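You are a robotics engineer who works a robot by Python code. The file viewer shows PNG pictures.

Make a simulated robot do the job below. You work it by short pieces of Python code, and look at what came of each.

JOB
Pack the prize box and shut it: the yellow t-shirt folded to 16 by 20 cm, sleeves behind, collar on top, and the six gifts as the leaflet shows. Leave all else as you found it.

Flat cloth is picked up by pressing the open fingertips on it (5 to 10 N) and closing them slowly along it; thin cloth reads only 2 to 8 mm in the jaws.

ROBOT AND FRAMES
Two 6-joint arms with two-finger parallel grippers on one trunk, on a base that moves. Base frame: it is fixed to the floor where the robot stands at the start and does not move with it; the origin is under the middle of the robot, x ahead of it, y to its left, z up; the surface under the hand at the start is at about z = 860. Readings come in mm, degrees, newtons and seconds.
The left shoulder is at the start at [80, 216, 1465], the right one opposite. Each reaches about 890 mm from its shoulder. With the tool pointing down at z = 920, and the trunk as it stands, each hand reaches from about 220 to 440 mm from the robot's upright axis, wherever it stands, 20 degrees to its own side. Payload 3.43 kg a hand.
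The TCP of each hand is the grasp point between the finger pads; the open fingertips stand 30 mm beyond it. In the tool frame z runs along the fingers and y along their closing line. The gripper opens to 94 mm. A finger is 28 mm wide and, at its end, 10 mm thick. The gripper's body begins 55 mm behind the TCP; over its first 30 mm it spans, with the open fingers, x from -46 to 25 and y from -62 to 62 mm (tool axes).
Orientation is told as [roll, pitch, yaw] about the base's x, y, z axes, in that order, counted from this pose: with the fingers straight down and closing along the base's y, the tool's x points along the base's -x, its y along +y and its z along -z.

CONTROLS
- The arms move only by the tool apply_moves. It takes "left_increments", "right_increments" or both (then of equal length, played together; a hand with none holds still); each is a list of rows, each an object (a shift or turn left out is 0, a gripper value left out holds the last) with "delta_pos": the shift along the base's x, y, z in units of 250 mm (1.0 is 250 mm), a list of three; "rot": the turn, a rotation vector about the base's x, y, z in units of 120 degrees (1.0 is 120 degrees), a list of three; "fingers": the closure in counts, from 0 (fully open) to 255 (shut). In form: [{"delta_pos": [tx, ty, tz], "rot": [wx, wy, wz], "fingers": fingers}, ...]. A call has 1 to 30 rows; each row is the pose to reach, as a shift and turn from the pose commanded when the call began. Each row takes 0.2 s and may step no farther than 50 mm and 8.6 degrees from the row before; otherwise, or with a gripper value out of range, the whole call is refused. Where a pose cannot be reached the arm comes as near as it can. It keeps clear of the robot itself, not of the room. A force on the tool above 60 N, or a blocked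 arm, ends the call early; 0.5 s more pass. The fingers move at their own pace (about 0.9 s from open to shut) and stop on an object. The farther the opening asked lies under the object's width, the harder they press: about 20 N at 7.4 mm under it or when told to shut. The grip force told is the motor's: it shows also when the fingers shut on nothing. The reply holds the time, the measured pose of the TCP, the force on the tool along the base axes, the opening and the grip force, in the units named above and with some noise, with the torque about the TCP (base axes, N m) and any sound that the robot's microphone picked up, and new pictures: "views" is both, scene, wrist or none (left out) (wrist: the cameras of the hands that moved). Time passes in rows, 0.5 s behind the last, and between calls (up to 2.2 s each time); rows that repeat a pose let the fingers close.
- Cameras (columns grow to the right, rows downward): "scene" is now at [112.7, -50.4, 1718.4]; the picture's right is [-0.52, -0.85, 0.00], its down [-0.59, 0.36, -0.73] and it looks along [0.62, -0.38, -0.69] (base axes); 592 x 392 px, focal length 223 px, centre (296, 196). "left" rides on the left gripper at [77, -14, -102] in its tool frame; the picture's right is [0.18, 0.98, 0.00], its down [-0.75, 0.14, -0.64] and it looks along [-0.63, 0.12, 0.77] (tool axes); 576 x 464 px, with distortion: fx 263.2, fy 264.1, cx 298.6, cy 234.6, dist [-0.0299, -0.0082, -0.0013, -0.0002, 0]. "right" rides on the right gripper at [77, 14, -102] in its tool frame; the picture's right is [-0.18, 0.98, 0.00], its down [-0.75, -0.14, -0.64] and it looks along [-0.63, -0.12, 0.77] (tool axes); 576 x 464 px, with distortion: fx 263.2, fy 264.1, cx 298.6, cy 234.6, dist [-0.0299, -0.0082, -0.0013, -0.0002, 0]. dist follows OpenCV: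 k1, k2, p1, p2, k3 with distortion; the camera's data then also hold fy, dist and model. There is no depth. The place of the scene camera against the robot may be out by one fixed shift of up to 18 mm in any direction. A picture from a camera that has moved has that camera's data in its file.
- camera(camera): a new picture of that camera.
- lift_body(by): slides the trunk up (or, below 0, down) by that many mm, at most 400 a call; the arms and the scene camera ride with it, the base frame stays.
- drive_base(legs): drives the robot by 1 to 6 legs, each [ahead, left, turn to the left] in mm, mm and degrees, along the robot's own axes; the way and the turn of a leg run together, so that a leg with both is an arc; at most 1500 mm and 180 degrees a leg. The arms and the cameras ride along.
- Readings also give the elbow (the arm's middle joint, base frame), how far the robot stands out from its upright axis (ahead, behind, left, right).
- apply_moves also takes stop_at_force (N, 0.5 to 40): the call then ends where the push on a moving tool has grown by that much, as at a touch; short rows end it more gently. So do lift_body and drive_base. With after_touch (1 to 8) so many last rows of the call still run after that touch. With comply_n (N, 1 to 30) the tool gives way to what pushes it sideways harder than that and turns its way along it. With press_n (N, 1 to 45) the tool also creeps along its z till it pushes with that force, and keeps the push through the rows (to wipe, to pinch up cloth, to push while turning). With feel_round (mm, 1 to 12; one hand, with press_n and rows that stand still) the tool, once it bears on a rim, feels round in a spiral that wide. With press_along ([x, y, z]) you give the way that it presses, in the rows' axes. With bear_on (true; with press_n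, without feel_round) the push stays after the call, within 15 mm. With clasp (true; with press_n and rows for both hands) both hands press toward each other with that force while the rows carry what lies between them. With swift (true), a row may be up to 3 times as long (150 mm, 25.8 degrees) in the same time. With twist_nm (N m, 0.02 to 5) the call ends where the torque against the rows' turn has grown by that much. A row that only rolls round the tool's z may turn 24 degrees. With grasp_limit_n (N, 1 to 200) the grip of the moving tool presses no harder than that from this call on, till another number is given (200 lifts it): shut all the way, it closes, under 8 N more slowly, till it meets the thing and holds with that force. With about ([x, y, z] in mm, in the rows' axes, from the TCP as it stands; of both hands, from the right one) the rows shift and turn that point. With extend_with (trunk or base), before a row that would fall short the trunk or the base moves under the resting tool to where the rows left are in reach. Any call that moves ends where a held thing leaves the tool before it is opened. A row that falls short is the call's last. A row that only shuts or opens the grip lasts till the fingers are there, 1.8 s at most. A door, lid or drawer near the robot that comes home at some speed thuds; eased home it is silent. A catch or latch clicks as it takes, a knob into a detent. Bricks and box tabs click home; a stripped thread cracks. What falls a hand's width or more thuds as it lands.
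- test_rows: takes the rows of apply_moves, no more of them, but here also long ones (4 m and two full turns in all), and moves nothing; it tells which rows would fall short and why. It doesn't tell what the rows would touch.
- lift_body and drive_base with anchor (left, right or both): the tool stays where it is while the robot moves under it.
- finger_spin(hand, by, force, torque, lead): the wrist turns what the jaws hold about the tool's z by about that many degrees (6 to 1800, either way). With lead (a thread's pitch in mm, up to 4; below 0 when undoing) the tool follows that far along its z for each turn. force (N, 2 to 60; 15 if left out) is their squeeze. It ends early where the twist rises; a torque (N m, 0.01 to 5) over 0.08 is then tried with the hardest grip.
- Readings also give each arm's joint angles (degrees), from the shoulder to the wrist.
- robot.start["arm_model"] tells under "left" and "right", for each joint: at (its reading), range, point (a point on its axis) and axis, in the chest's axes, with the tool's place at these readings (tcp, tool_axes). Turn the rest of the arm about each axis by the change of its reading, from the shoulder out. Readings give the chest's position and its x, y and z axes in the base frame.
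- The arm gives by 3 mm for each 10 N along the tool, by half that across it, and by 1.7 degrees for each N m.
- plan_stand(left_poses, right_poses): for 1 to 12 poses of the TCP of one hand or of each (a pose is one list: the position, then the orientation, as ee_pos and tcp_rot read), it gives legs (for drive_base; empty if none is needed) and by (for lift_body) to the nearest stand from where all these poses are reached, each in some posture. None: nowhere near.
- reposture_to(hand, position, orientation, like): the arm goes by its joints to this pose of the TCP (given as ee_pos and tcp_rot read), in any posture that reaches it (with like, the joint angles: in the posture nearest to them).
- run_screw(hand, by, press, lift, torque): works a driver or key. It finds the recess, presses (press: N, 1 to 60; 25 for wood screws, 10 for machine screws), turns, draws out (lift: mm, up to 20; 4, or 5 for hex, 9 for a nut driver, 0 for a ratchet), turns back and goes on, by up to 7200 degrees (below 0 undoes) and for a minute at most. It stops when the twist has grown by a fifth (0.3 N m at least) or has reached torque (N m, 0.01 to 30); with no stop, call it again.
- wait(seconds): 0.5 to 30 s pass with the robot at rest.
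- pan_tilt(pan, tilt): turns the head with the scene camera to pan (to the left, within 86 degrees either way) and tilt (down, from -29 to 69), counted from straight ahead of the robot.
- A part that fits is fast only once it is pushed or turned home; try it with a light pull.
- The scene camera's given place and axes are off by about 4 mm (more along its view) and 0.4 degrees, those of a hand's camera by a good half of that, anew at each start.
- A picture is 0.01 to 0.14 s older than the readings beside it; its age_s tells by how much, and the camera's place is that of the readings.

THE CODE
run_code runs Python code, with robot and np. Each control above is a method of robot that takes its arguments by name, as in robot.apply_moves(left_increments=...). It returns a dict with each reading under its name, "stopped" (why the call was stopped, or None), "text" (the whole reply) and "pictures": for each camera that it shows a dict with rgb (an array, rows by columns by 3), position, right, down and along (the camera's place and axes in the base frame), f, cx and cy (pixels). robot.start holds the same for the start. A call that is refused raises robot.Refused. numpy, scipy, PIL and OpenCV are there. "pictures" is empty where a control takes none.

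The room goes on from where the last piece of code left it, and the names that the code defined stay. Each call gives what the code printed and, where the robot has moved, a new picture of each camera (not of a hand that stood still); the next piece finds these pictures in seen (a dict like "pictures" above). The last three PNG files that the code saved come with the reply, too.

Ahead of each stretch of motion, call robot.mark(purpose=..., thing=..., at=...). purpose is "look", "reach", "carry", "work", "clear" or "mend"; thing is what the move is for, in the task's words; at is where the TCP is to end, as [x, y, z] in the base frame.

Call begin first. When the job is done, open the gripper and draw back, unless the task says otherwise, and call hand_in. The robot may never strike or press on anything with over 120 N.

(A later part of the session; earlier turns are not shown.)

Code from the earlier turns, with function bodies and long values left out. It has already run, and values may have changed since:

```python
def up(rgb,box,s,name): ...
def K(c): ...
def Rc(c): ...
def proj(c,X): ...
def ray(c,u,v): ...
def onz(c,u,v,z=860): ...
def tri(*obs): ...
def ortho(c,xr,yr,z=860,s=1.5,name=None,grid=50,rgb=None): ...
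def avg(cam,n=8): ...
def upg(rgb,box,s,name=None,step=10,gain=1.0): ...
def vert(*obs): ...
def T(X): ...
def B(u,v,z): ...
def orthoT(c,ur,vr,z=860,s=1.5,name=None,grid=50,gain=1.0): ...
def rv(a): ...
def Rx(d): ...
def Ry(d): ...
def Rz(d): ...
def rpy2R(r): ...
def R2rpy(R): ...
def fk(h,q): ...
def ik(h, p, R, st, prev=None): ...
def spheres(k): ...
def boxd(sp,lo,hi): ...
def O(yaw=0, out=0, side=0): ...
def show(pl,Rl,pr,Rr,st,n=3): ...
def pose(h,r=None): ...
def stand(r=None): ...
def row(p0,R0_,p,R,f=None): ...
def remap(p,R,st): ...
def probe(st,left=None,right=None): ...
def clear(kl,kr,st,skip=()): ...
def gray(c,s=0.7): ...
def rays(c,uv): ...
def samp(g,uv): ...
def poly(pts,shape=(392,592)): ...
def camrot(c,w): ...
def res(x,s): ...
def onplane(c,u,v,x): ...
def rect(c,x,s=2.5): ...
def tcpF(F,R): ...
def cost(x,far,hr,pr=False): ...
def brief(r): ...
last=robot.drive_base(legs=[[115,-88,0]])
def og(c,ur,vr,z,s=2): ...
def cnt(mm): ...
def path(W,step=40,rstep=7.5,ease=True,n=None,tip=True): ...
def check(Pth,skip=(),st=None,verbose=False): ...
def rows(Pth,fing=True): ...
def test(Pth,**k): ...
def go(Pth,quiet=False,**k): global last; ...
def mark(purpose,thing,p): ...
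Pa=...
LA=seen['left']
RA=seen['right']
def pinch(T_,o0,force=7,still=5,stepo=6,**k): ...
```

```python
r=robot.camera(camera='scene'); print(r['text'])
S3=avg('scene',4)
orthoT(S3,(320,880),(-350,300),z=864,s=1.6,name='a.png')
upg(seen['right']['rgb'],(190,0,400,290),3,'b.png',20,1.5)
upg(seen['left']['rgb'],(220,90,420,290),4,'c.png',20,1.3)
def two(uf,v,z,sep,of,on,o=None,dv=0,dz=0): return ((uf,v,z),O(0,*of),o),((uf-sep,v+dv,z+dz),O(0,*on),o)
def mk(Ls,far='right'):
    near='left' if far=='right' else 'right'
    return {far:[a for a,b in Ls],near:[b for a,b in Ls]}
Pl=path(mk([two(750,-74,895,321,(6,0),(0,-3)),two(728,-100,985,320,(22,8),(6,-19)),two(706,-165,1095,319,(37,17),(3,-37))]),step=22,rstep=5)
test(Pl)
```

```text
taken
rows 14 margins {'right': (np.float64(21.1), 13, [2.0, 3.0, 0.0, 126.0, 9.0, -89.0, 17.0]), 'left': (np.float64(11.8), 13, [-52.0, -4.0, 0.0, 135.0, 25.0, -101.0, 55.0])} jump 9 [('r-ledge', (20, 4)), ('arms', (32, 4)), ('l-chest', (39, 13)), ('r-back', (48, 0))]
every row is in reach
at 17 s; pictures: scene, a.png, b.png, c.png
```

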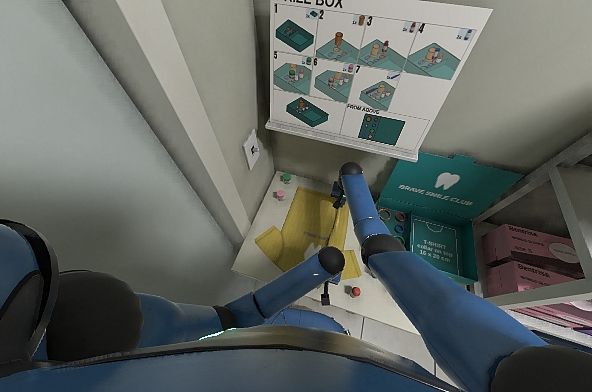

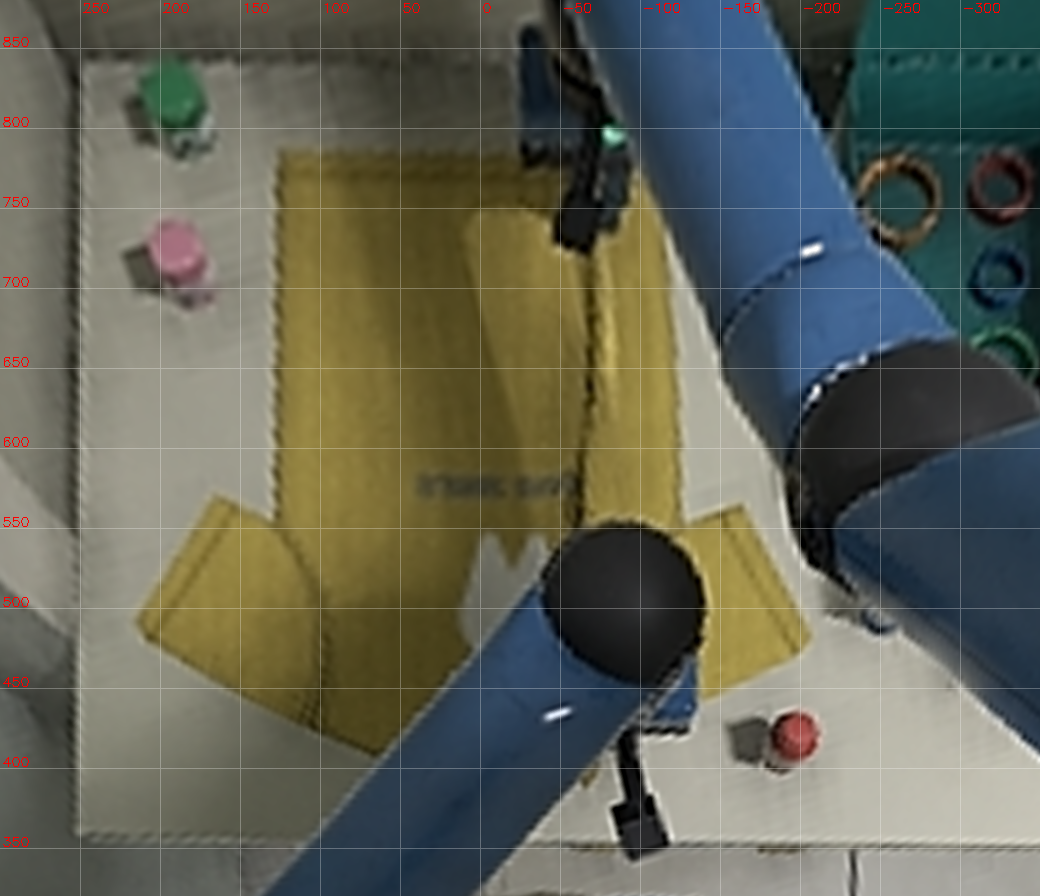

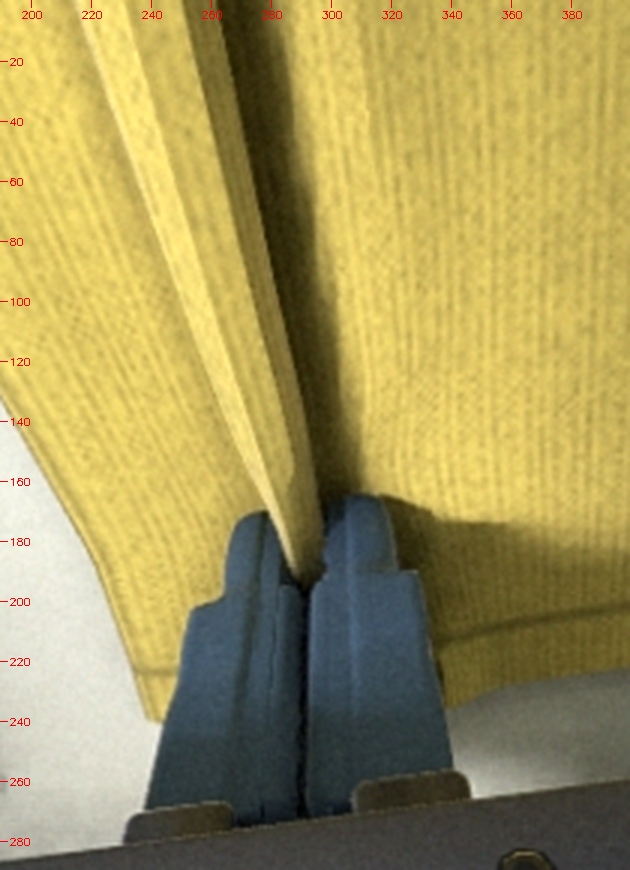

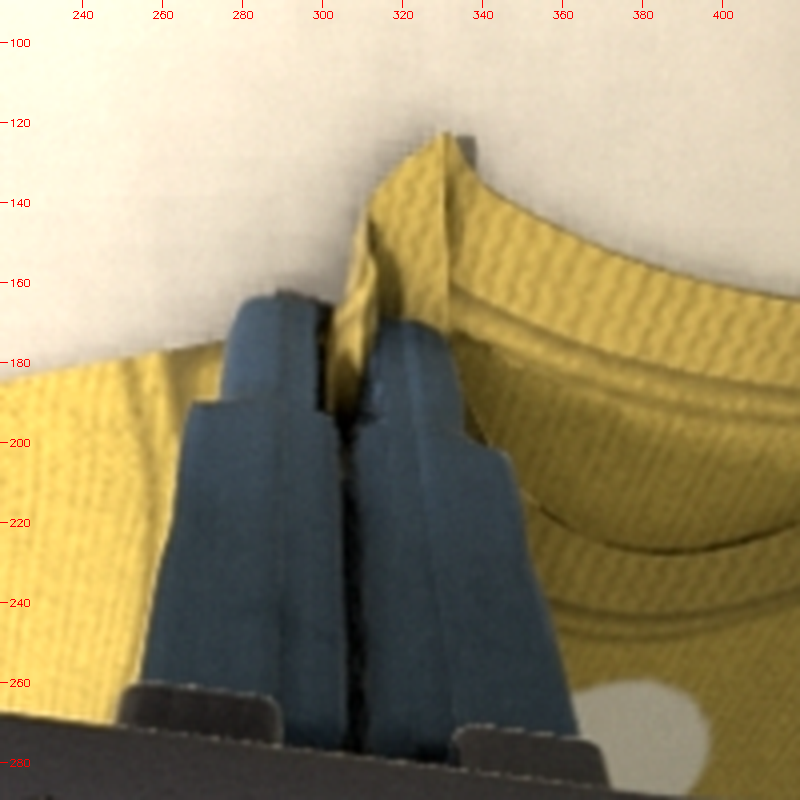

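```python
Pl=path(mk([two(749,-74,895,320,(9,0),(0,-3)),two(736,-86,940,320,(19,4),(3,-11)),two(722,-108,995,320,(27,9),(6,-21)),two(704,-165,1095,319,(37,17),(3,-37))]),step=22,rstep=5)
check(Pl)
mark("work","yellow t-shirt",(385,-147,1119))
go(Pl)
S4=avg('scene',4); upg(S4['rgb'],(220,140,420,340),5,'a.png',20,1.2)
```

```text
rows 14 margins {'right': (np.float64(20.8), 13, [2.0, 3.0, 0.0, 126.0, 9.0, -89.0, 17.0]), 'left': (np.float64(11.6), 13, [-52.0, -4.0, 0.0, 135.0, 25.0, -101.0, 55.0])} jump 10 [('arms', (27, 4)), ('r-ledge', (34, 13)), ('l-chest', (39, 13)), ('r-back', (51, 0))]
t=20.0 stopped=None stand=[ 128.8  -65.2    9.5 1464.4]
 left: tcp [ 384.8 -147.1 1116. ] tip [ 386.3 -165.1 1092.1] rpyT [-37.   -2.3   1.7] F [1.5, 1.1, 0.5] open 6.0 grip 3.4 q [-51.7, -4.5, 0.0, 135.3, 24.7, -100.8, 54.6]
 right: tcp [ 685.5 -172.5 1114.7] tip [ 703.6 -165.7 1091.8] rpyT [ 20.7 -35.2 -12.6] F [2.8, 1.5, -2.6] open 5.6 grip 3.5 q [1.0, 2.2, 0.0, 126.1, 8.0, -88.9, 16.9]
 left joints allow a turn about the tool's z of: [220.0, -110.0]
 right joints allow a turn about the tool's z of: [150.0, -190.0]
at 20 s; pictures: scene, right, left, a.png
```

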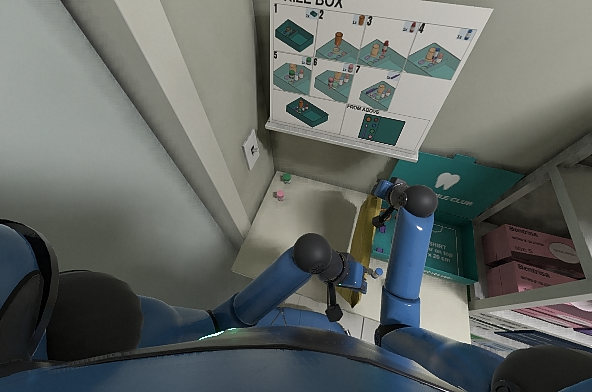

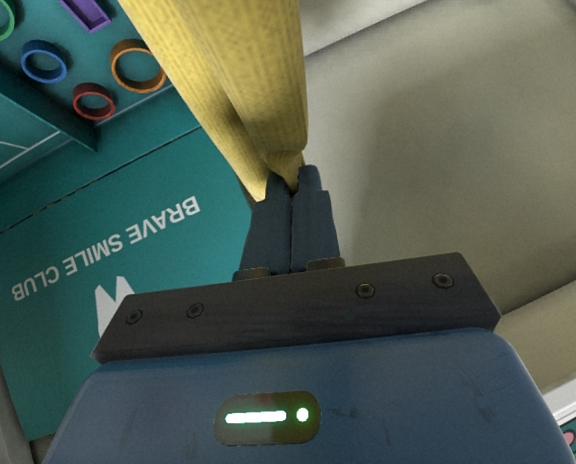

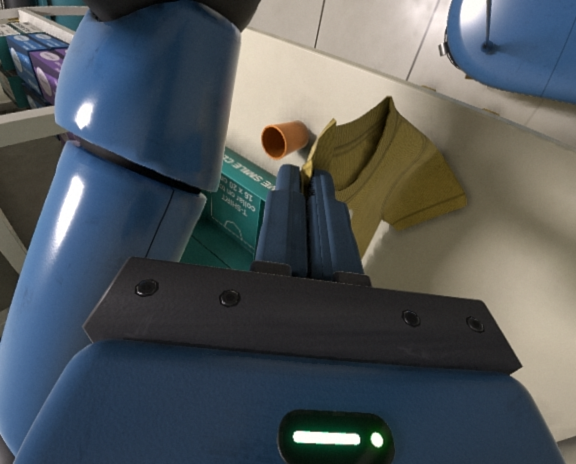

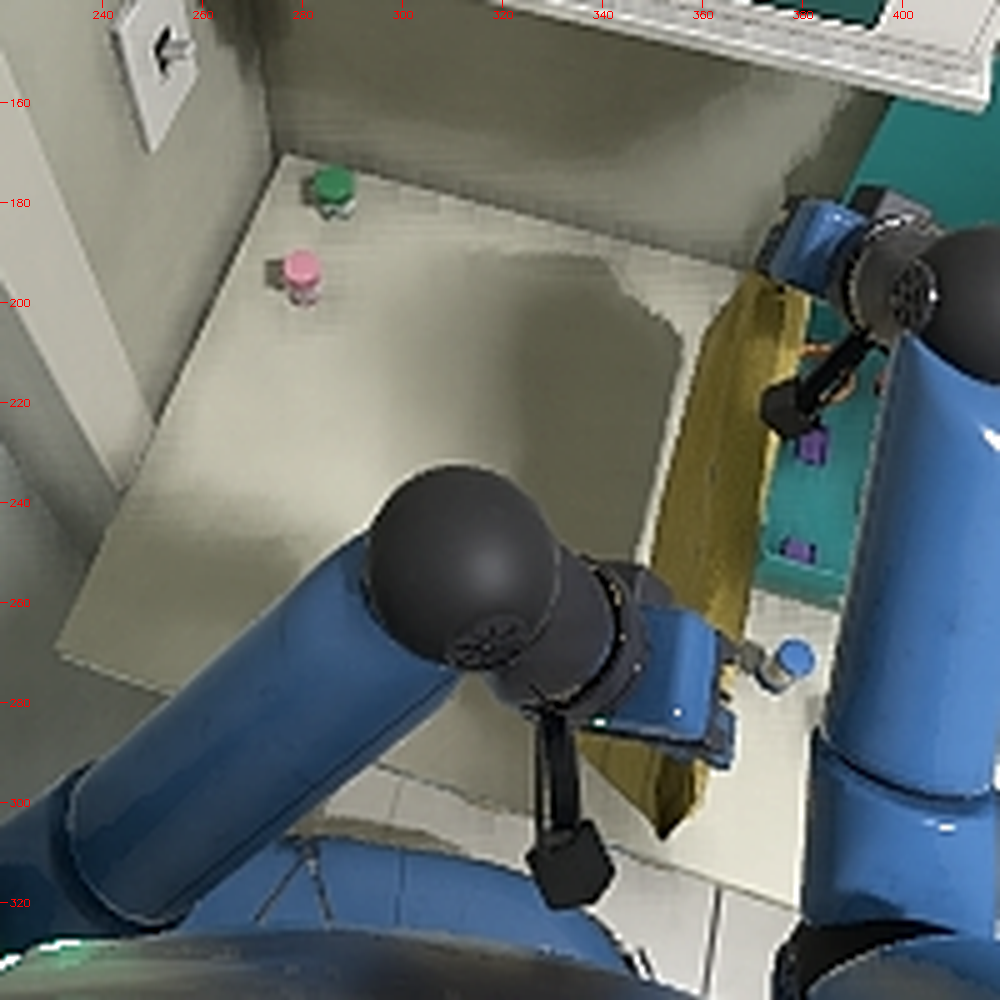

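```python
LB=avg('left',3); RB=avg('right',3)
upg(LB['rgb'],(260,70,500,300),4,'a.png',20,1.3)
orthoT(LB,(300,700),(-330,100),z=864,s=2.2,name='b.png',grid=50,gain=1.2)
orthoT(S4,(300,880),(-350,100),z=864,s=1.8,name='c.png',gain=1.2)
```

```text
at 21 s; pictures: a.png, b.png, c.png
```

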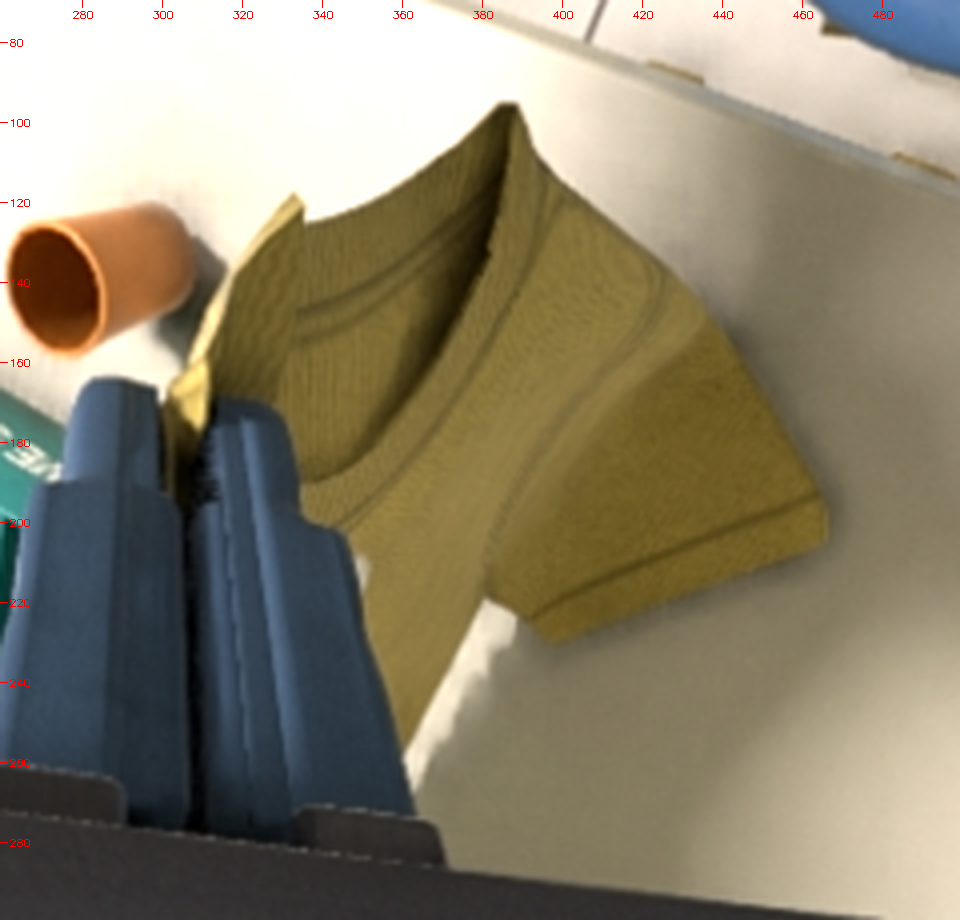

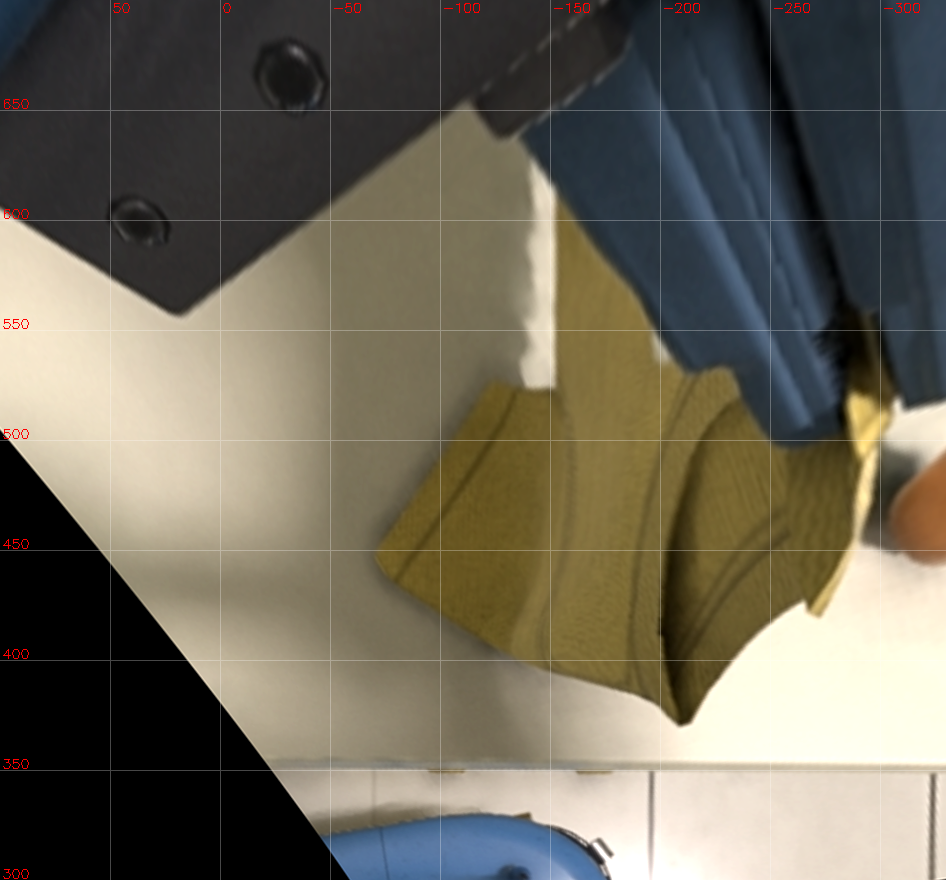

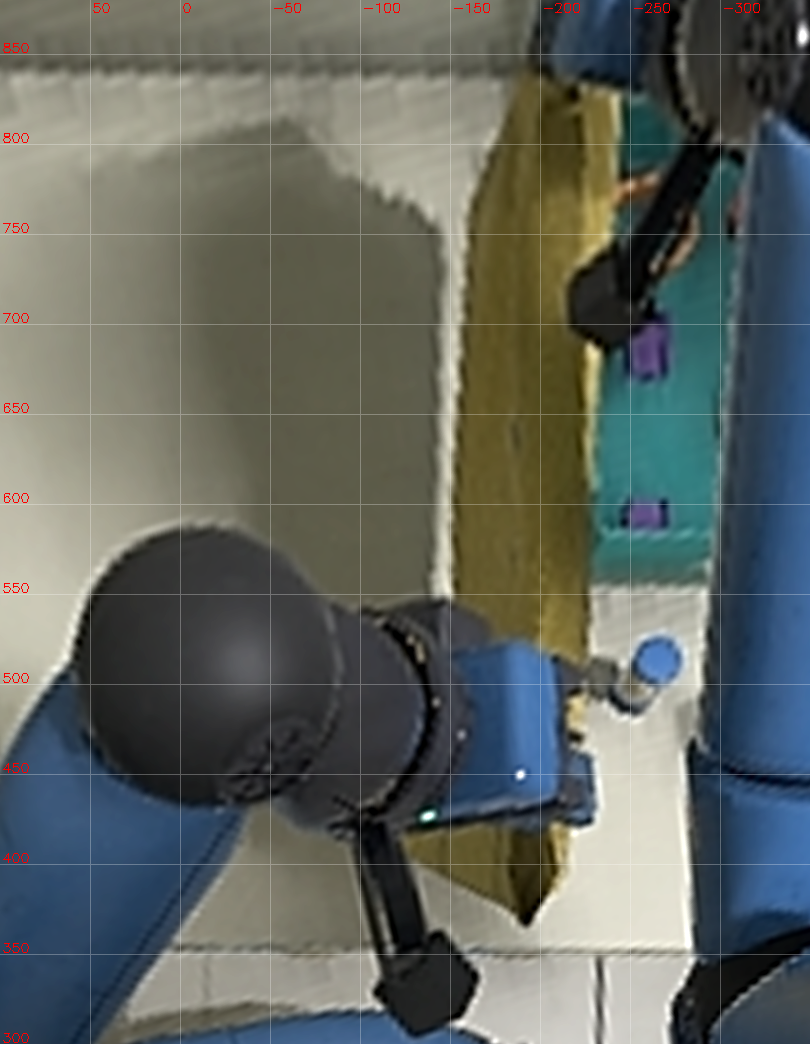

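```python
Pd=path(mk([two(704,-122,1062,319,(31,10),(4,-30)),two(705,-60,1012,319,(22,3),(5,-20)),two(706,0,967,319,(17,0),(4,-15)),two(707,55,917,319,(15,0),(2,-15)),two(708,88,886,320,(16,0),(0,-16),dz=2),two(708,102,874,320,(17,0),(0,-17),dz=2)]),step=20,rstep=5)
test(Pd)
```

```text
rows 19 margins {'right': (np.float64(15.9), 18, [-33.0, 34.0, 0.0, 48.0, -12.0, -69.0, 46.0]), 'left': (np.float64(10.8), 4, [-48.0, -11.0, 0.0, 136.0, 17.0, -104.0, 47.0])} jump 6 [('r-ledge', (35, 9)), ('l-chest', (41, 0)), ('arms', (41, 2)), ('l-table', (71, 18))]
every row is in reach
at 21 s; pictures: scene
```

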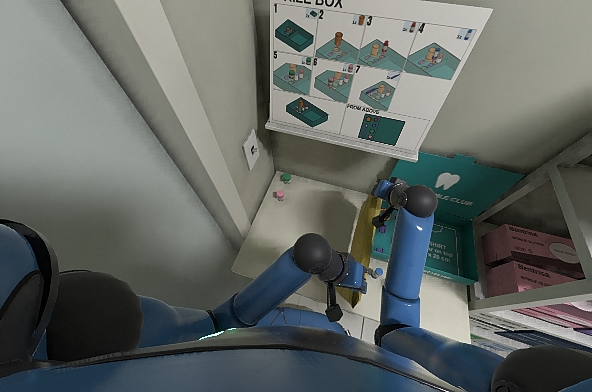

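```python
mark("work","yellow t-shirt",(388,111,905))
go(Pd)
S5=avg('scene',4); orthoT(S5,(300,880),(-350,300),z=866,s=1.7,name='a.png',gain=1.2)
```

```text
t=25.1 stopped=None stand=[ 128.7  -65.4    9.5 1464.4]
 left: tcp [387.4 110.5 904.7] tip [387.3 101.5 876.1] rpyT [-17.4   0.1  -0.2] F [-0.5, 0.1, 1.7] open 6.0 grip 4.1 q [-6.1, -22.5, 0.0, 116.4, 17.4, -94.8, -1.9]
 right: tcp [699.1 102.1 902.7] tip [707.9 102.3 874. ] rpyT [  0.4 -17.1  -0.1] F [2.1, -0.9, 0.8] open 5.6 grip 3.9 q [-33.5, 33.6, 0.0, 47.8, -12.0, -68.8, 45.9]
 left joints allow a turn about the tool's z of: [170.0, -170.0]
 right joints allow a turn about the tool's z of: [120.0, -210.0]
at 25 s; pictures: scene, right, left, a.png
```

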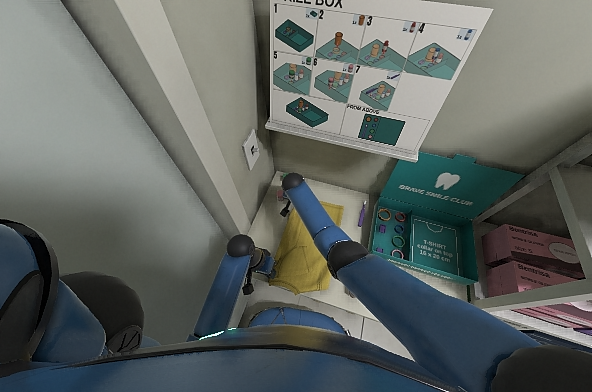

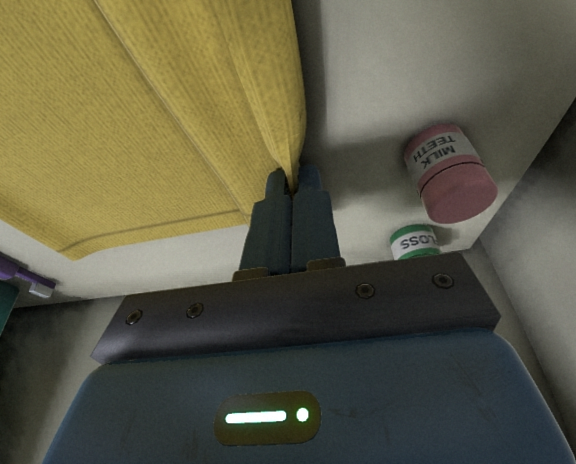

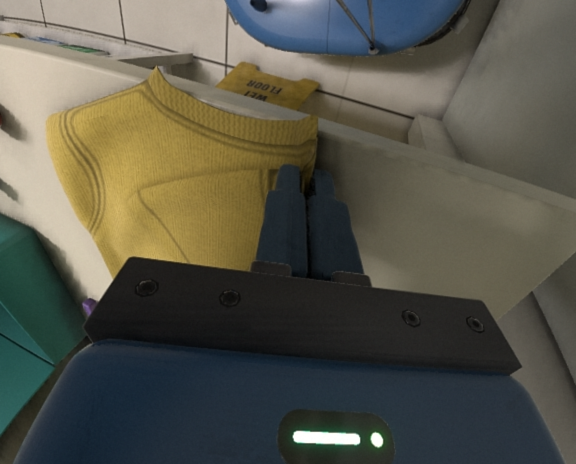

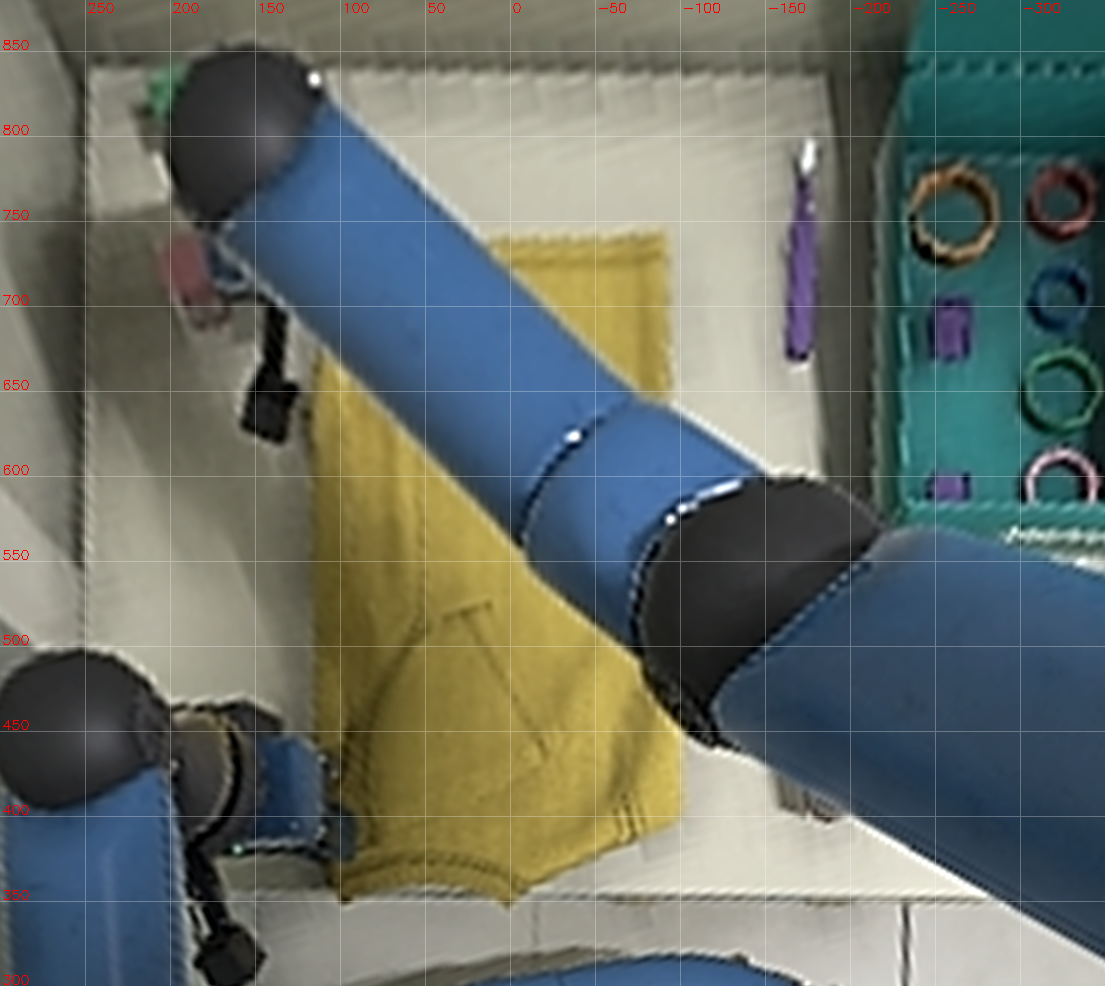

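```python
mark("clear","yellow t-shirt",(388,115,935))
pl,Rl=pose('left'); pr,Rr=pose('right')
go({'left':[(pl+[0,1,2],Rl,30),(pl+[0,2,3],Rl,30),(pl+[0,2,3],Rl,30),(pl+[0,4,12],Rl,34),(pl+[0,5,32],Rl,38)],
    'right':[(pr+[0,0,1],Rr,30),(pr+[0,1,2],Rr,30),(pr+[0,1,2],Rr,30),(pr+[0,2,12],Rr,34),(pr+[0,2,32],Rr,38)]})
Pn=path({'left':[((405,30,928),O(0,2,-7),44),((425,-60,925),O(0,4,0),44)],'right':[((706,30,928),O(0,12),44),((706,-60,925),O(0,6),44)]})
check(Pn)
S6=avg('scene',4); orthoT(S6,(300,880),(-350,300),z=866,s=1.7,name='a.png',gain=1.2)
```

```text
t=26.6 stopped=None stand=[ 128.3  -65.5    9.5 1464.3]
 left: tcp [387.3 115.8 936.8] tip [387.1 106.9 908.2] rpyT [-17.3   0.2  -0.2] F [0.5, 0.3, -0.5] open 38.0 grip 0.1 q [-4.8, -22.3, 0.0, 122.1, 17.5, -100.8, -1.4]
 right: tcp [699.  103.8 934.3] tip [707.8 104.  905.6] rpyT [  0.5 -17.1  -0.1] F [2.5, 0.4, -1.0] open 37.6 grip 0.1 q [-33.6, 32.3, 0.0, 55.8, -11.6, -75.4, 44.5]
 left joints allow a turn about the tool's z of: [170.0, -170.0]
 right joints allow a turn about the tool's z of: [120.0, -210.0]
rows 6 margins {'left': (np.float64(10.6), 5, [-52.0, -4.0, 0.0, 112.0, -3.0, -104.0, 42.0]), 'right': (np.float64(20.4), 5, [-16.0, 21.0, 0.0, 79.0, -3.0, -95.0, 25.0])} jump 13 [('arms', (29, 5)), ('r-ledge', (33, 5)), ('l-chest', (53, 5)), ('r-leaf', (80, 5))]
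at 27 s; pictures: scene, right, left, a.png
```

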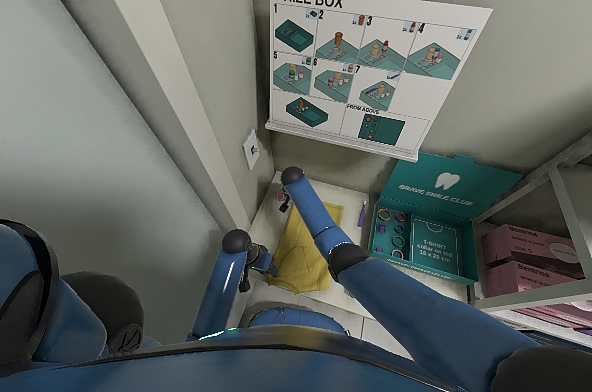

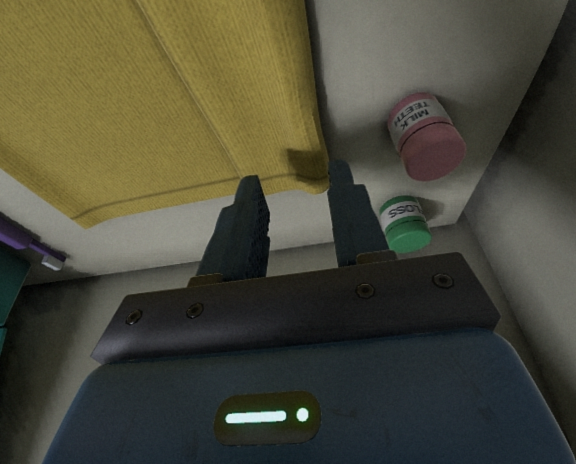

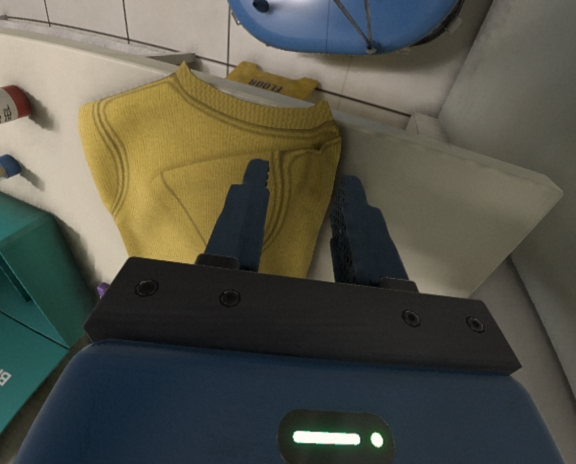

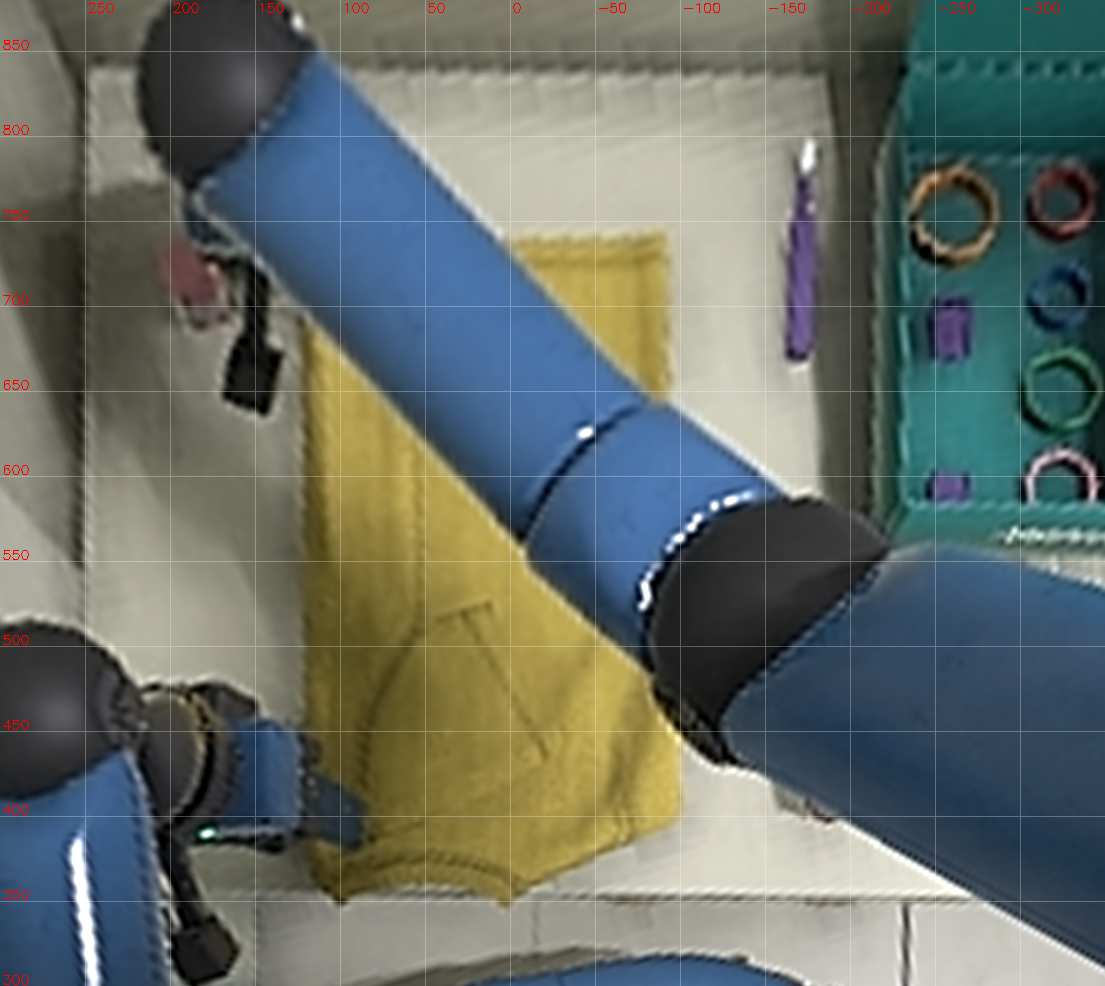

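```python
LC=avg('left',3); RC=avg('right',3)
orthoT(LC,(320,560),(-180,180),z=868,s=3.3,name='a.png',grid=20,gain=1.4)
orthoT(RC,(580,860),(-200,240),z=868,s=2.8,name='b.png',grid=20,gain=1.7)
upg(RC['rgb'],(20,130,200,260),6,'c.png',20,1.7)
```

```text
at 27 s; pictures: a.png, b.png, c.png
```

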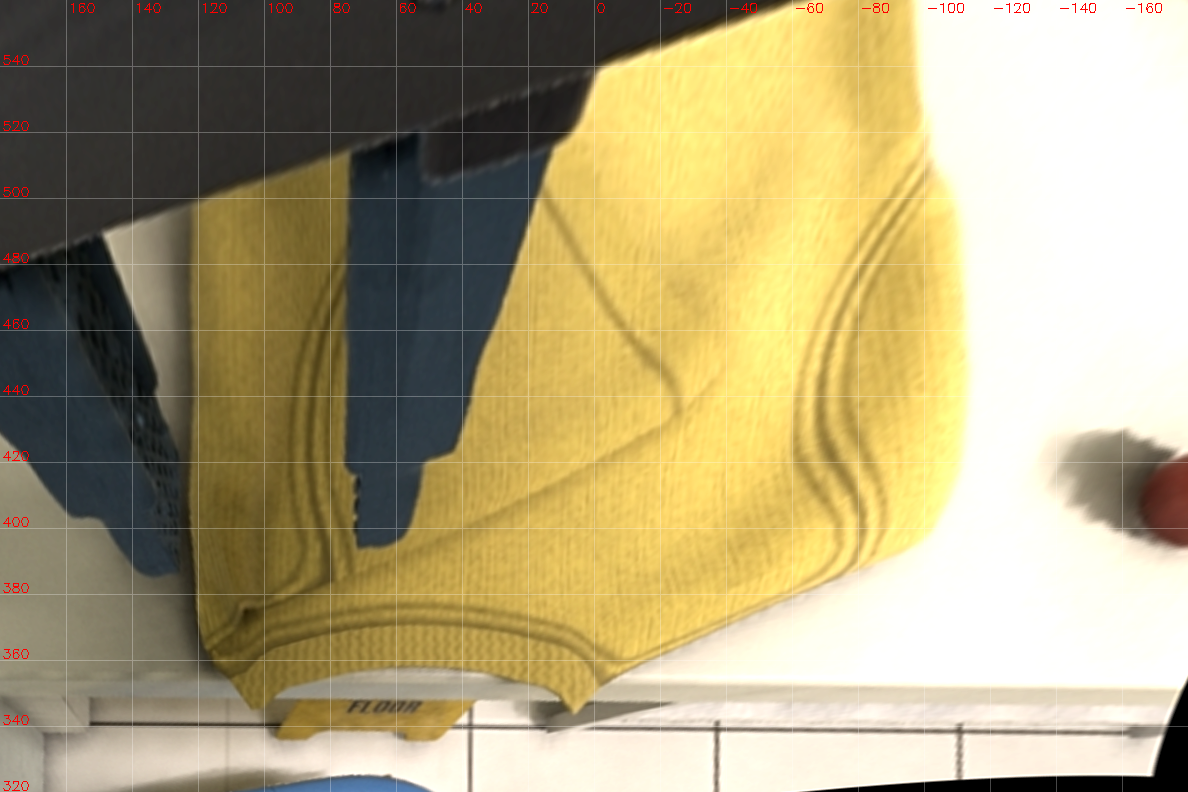

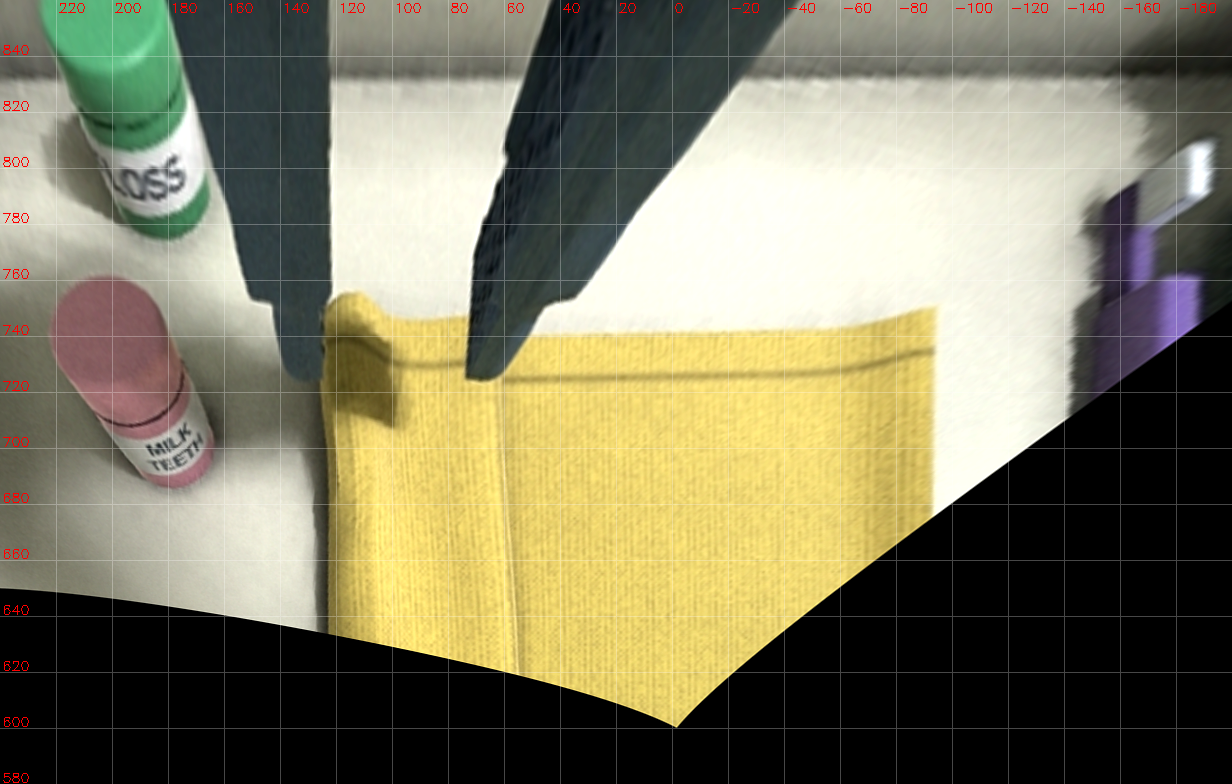

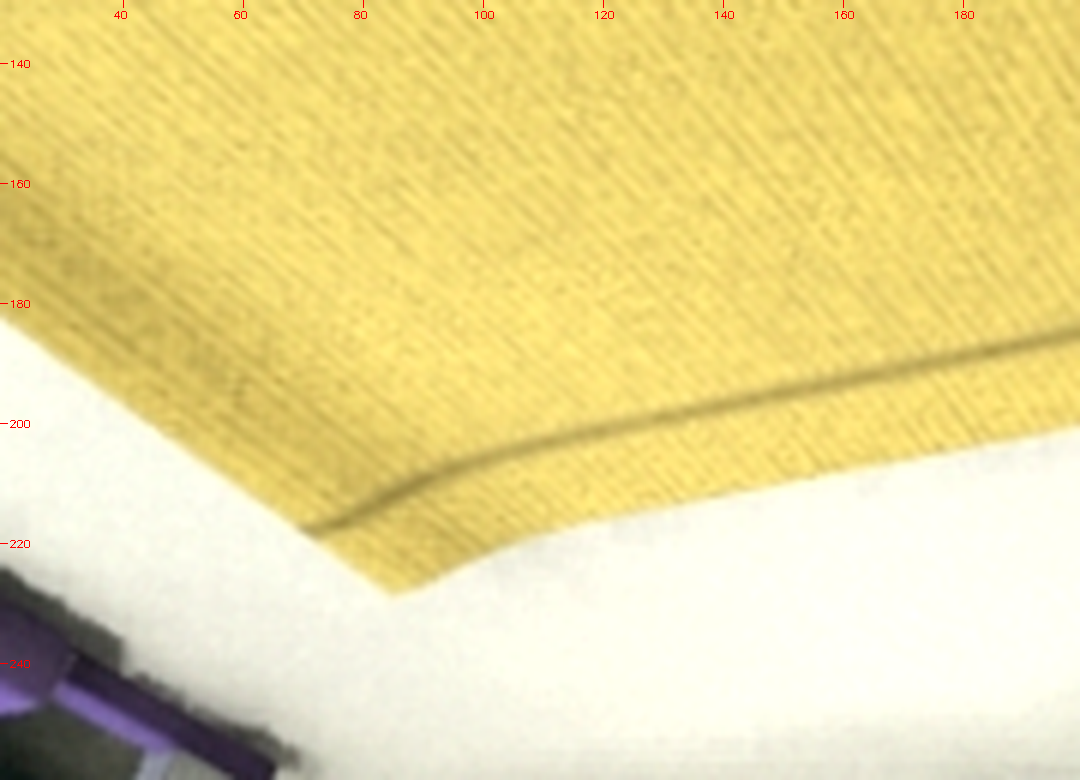

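```python
Pn=path({'left':[((400,40,918),O(0,2,-10),36),((420,-70,912),O(0,3,-1),34),((425,-93,886),O(0,1,0),34)],'right':[((710,40,914),O(0,13),34),((715,-62,908),O(0,5),30),((716,-83,886),O(0,2),30)]},step=35)
check(Pn)
mark("reach","yellow t-shirt",(425,-93,916))
go(Pn)
LD=seen['left']; RD=seen['right']
orthoT(LD,(340,540),(-200,120),z=872,s=3.3,name='a.png',grid=20,gain=1.1)
orthoT(RD,(620,800),(-200,120),z=872,s=3.3,name='b.png',grid=20,gain=1.3)
```

```text
rows 8 margins {'left': (np.float64(12.9), 5, [-53.0, -4.0, 0.0, 109.0, -1.0, -102.0, 43.0]), 'right': (np.float64(23.5), 5, [-15.0, 23.0, 0.0, 73.0, -2.0, -91.0, 24.0])} jump 11 [('arms', (12, 7)), ('r-ledge', (46, 5)), ('l-chest', (54, 5)), ('r-back', (80, 7))]
t=28.7 stopped=None stand=[ 128.7  -65.1    9.5 1464.4]
 left: tcp [424.5 -93.5 916.1] tip [425.2 -93.4 886.1] rpyT [ 0.2 -1.3  0.2] F [0.9, 1.1, 2.0] open 35.2 grip 0.0 q [-55.1, -0.2, 0.0, 100.3, -1.1, -99.4, 45.9]
 right: tcp [714.6 -82.7 916.1] tip [715.7 -82.9 886.1] rpyT [-0.3 -2.1 -0. ] F [1.8, 1.4, -0.2] open 31.6 grip 0.0 q [-12.4, 24.0, 0.0, 67.7, -1.1, -89.9, 21.6]
 left joints allow a turn about the tool's z of: [210.0, -120.0]
 right joints allow a turn about the tool's z of: [150.0, -190.0]
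at 29 s; pictures: scene, right, left, a.png, b.png
```

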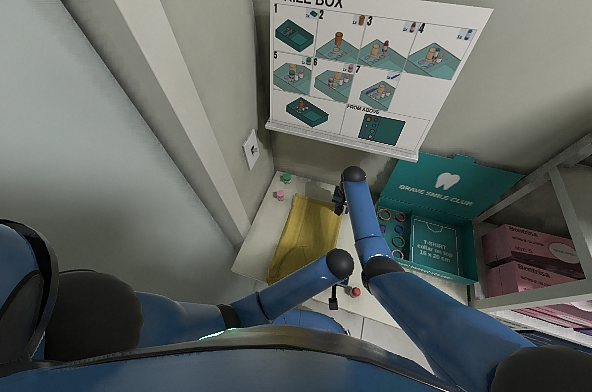

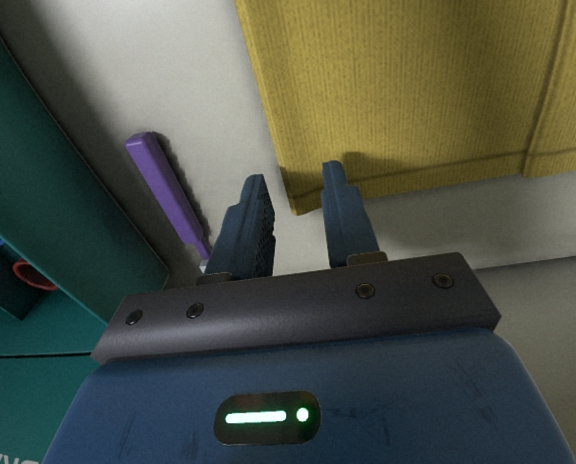

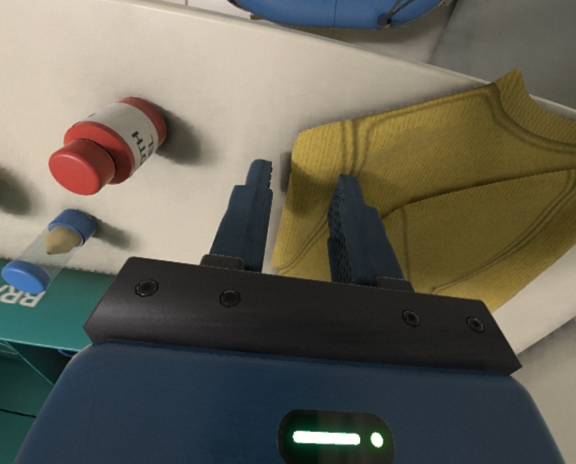

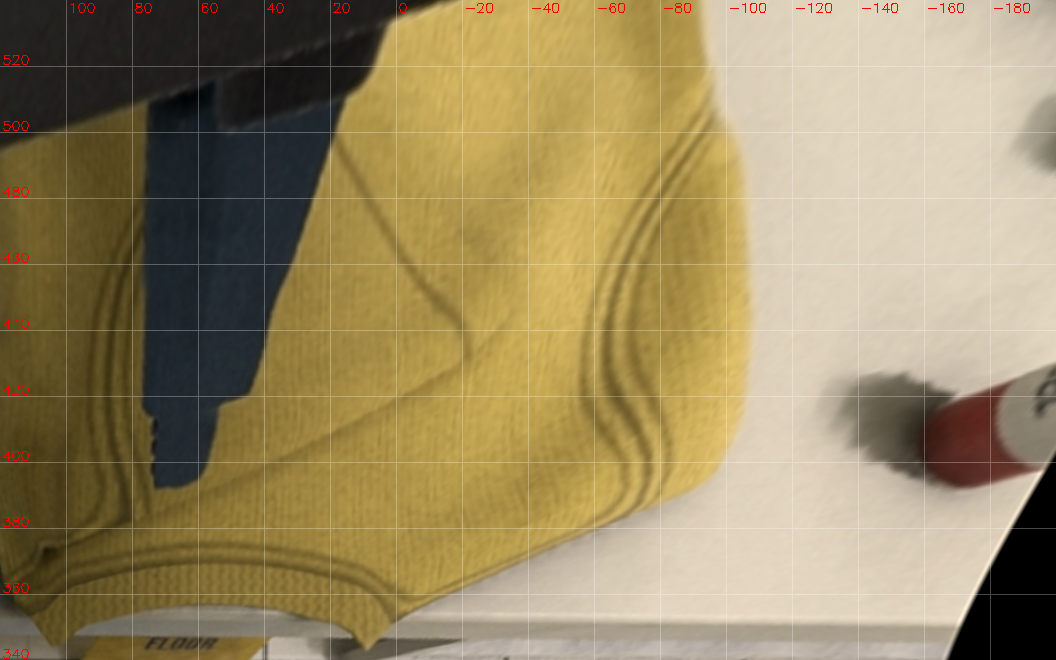

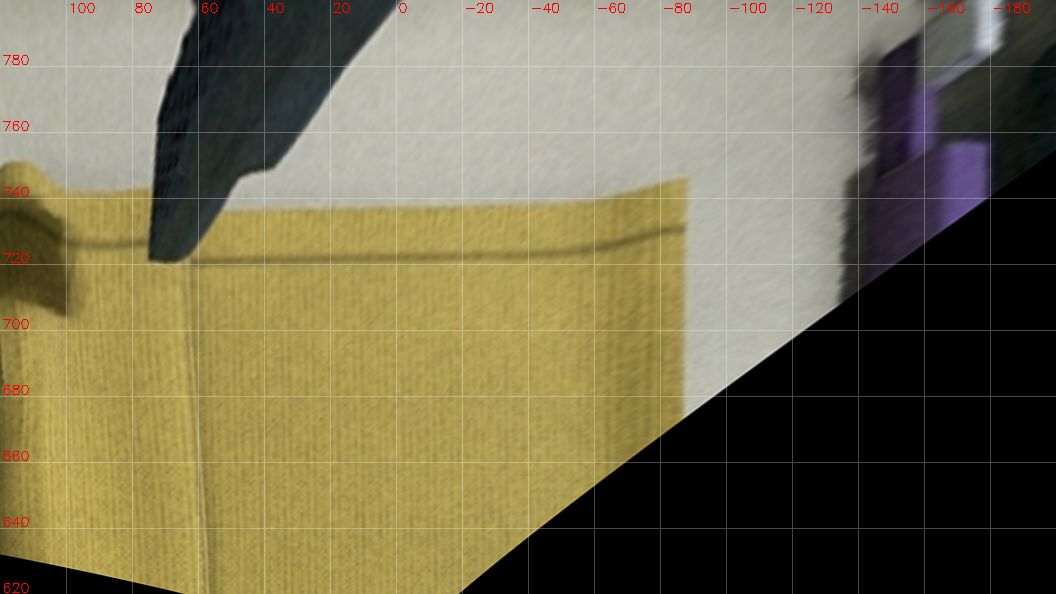

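```python
LD=avg('left',2); RD=avg('right',2)
orthoT(LD,(340,540),(-200,120),z=870,s=3.3,name='a.png',grid=20,gain=1.2)
orthoT(RD,(620,800),(-200,120),z=868,s=3.3,name='b.png',grid=20,gain=1.4)
upg(RD['rgb'],(230,120,400,260),6,'c.png',20,1.7)
```

```text
at 29 s; pictures: a.png, b.png, c.png
```

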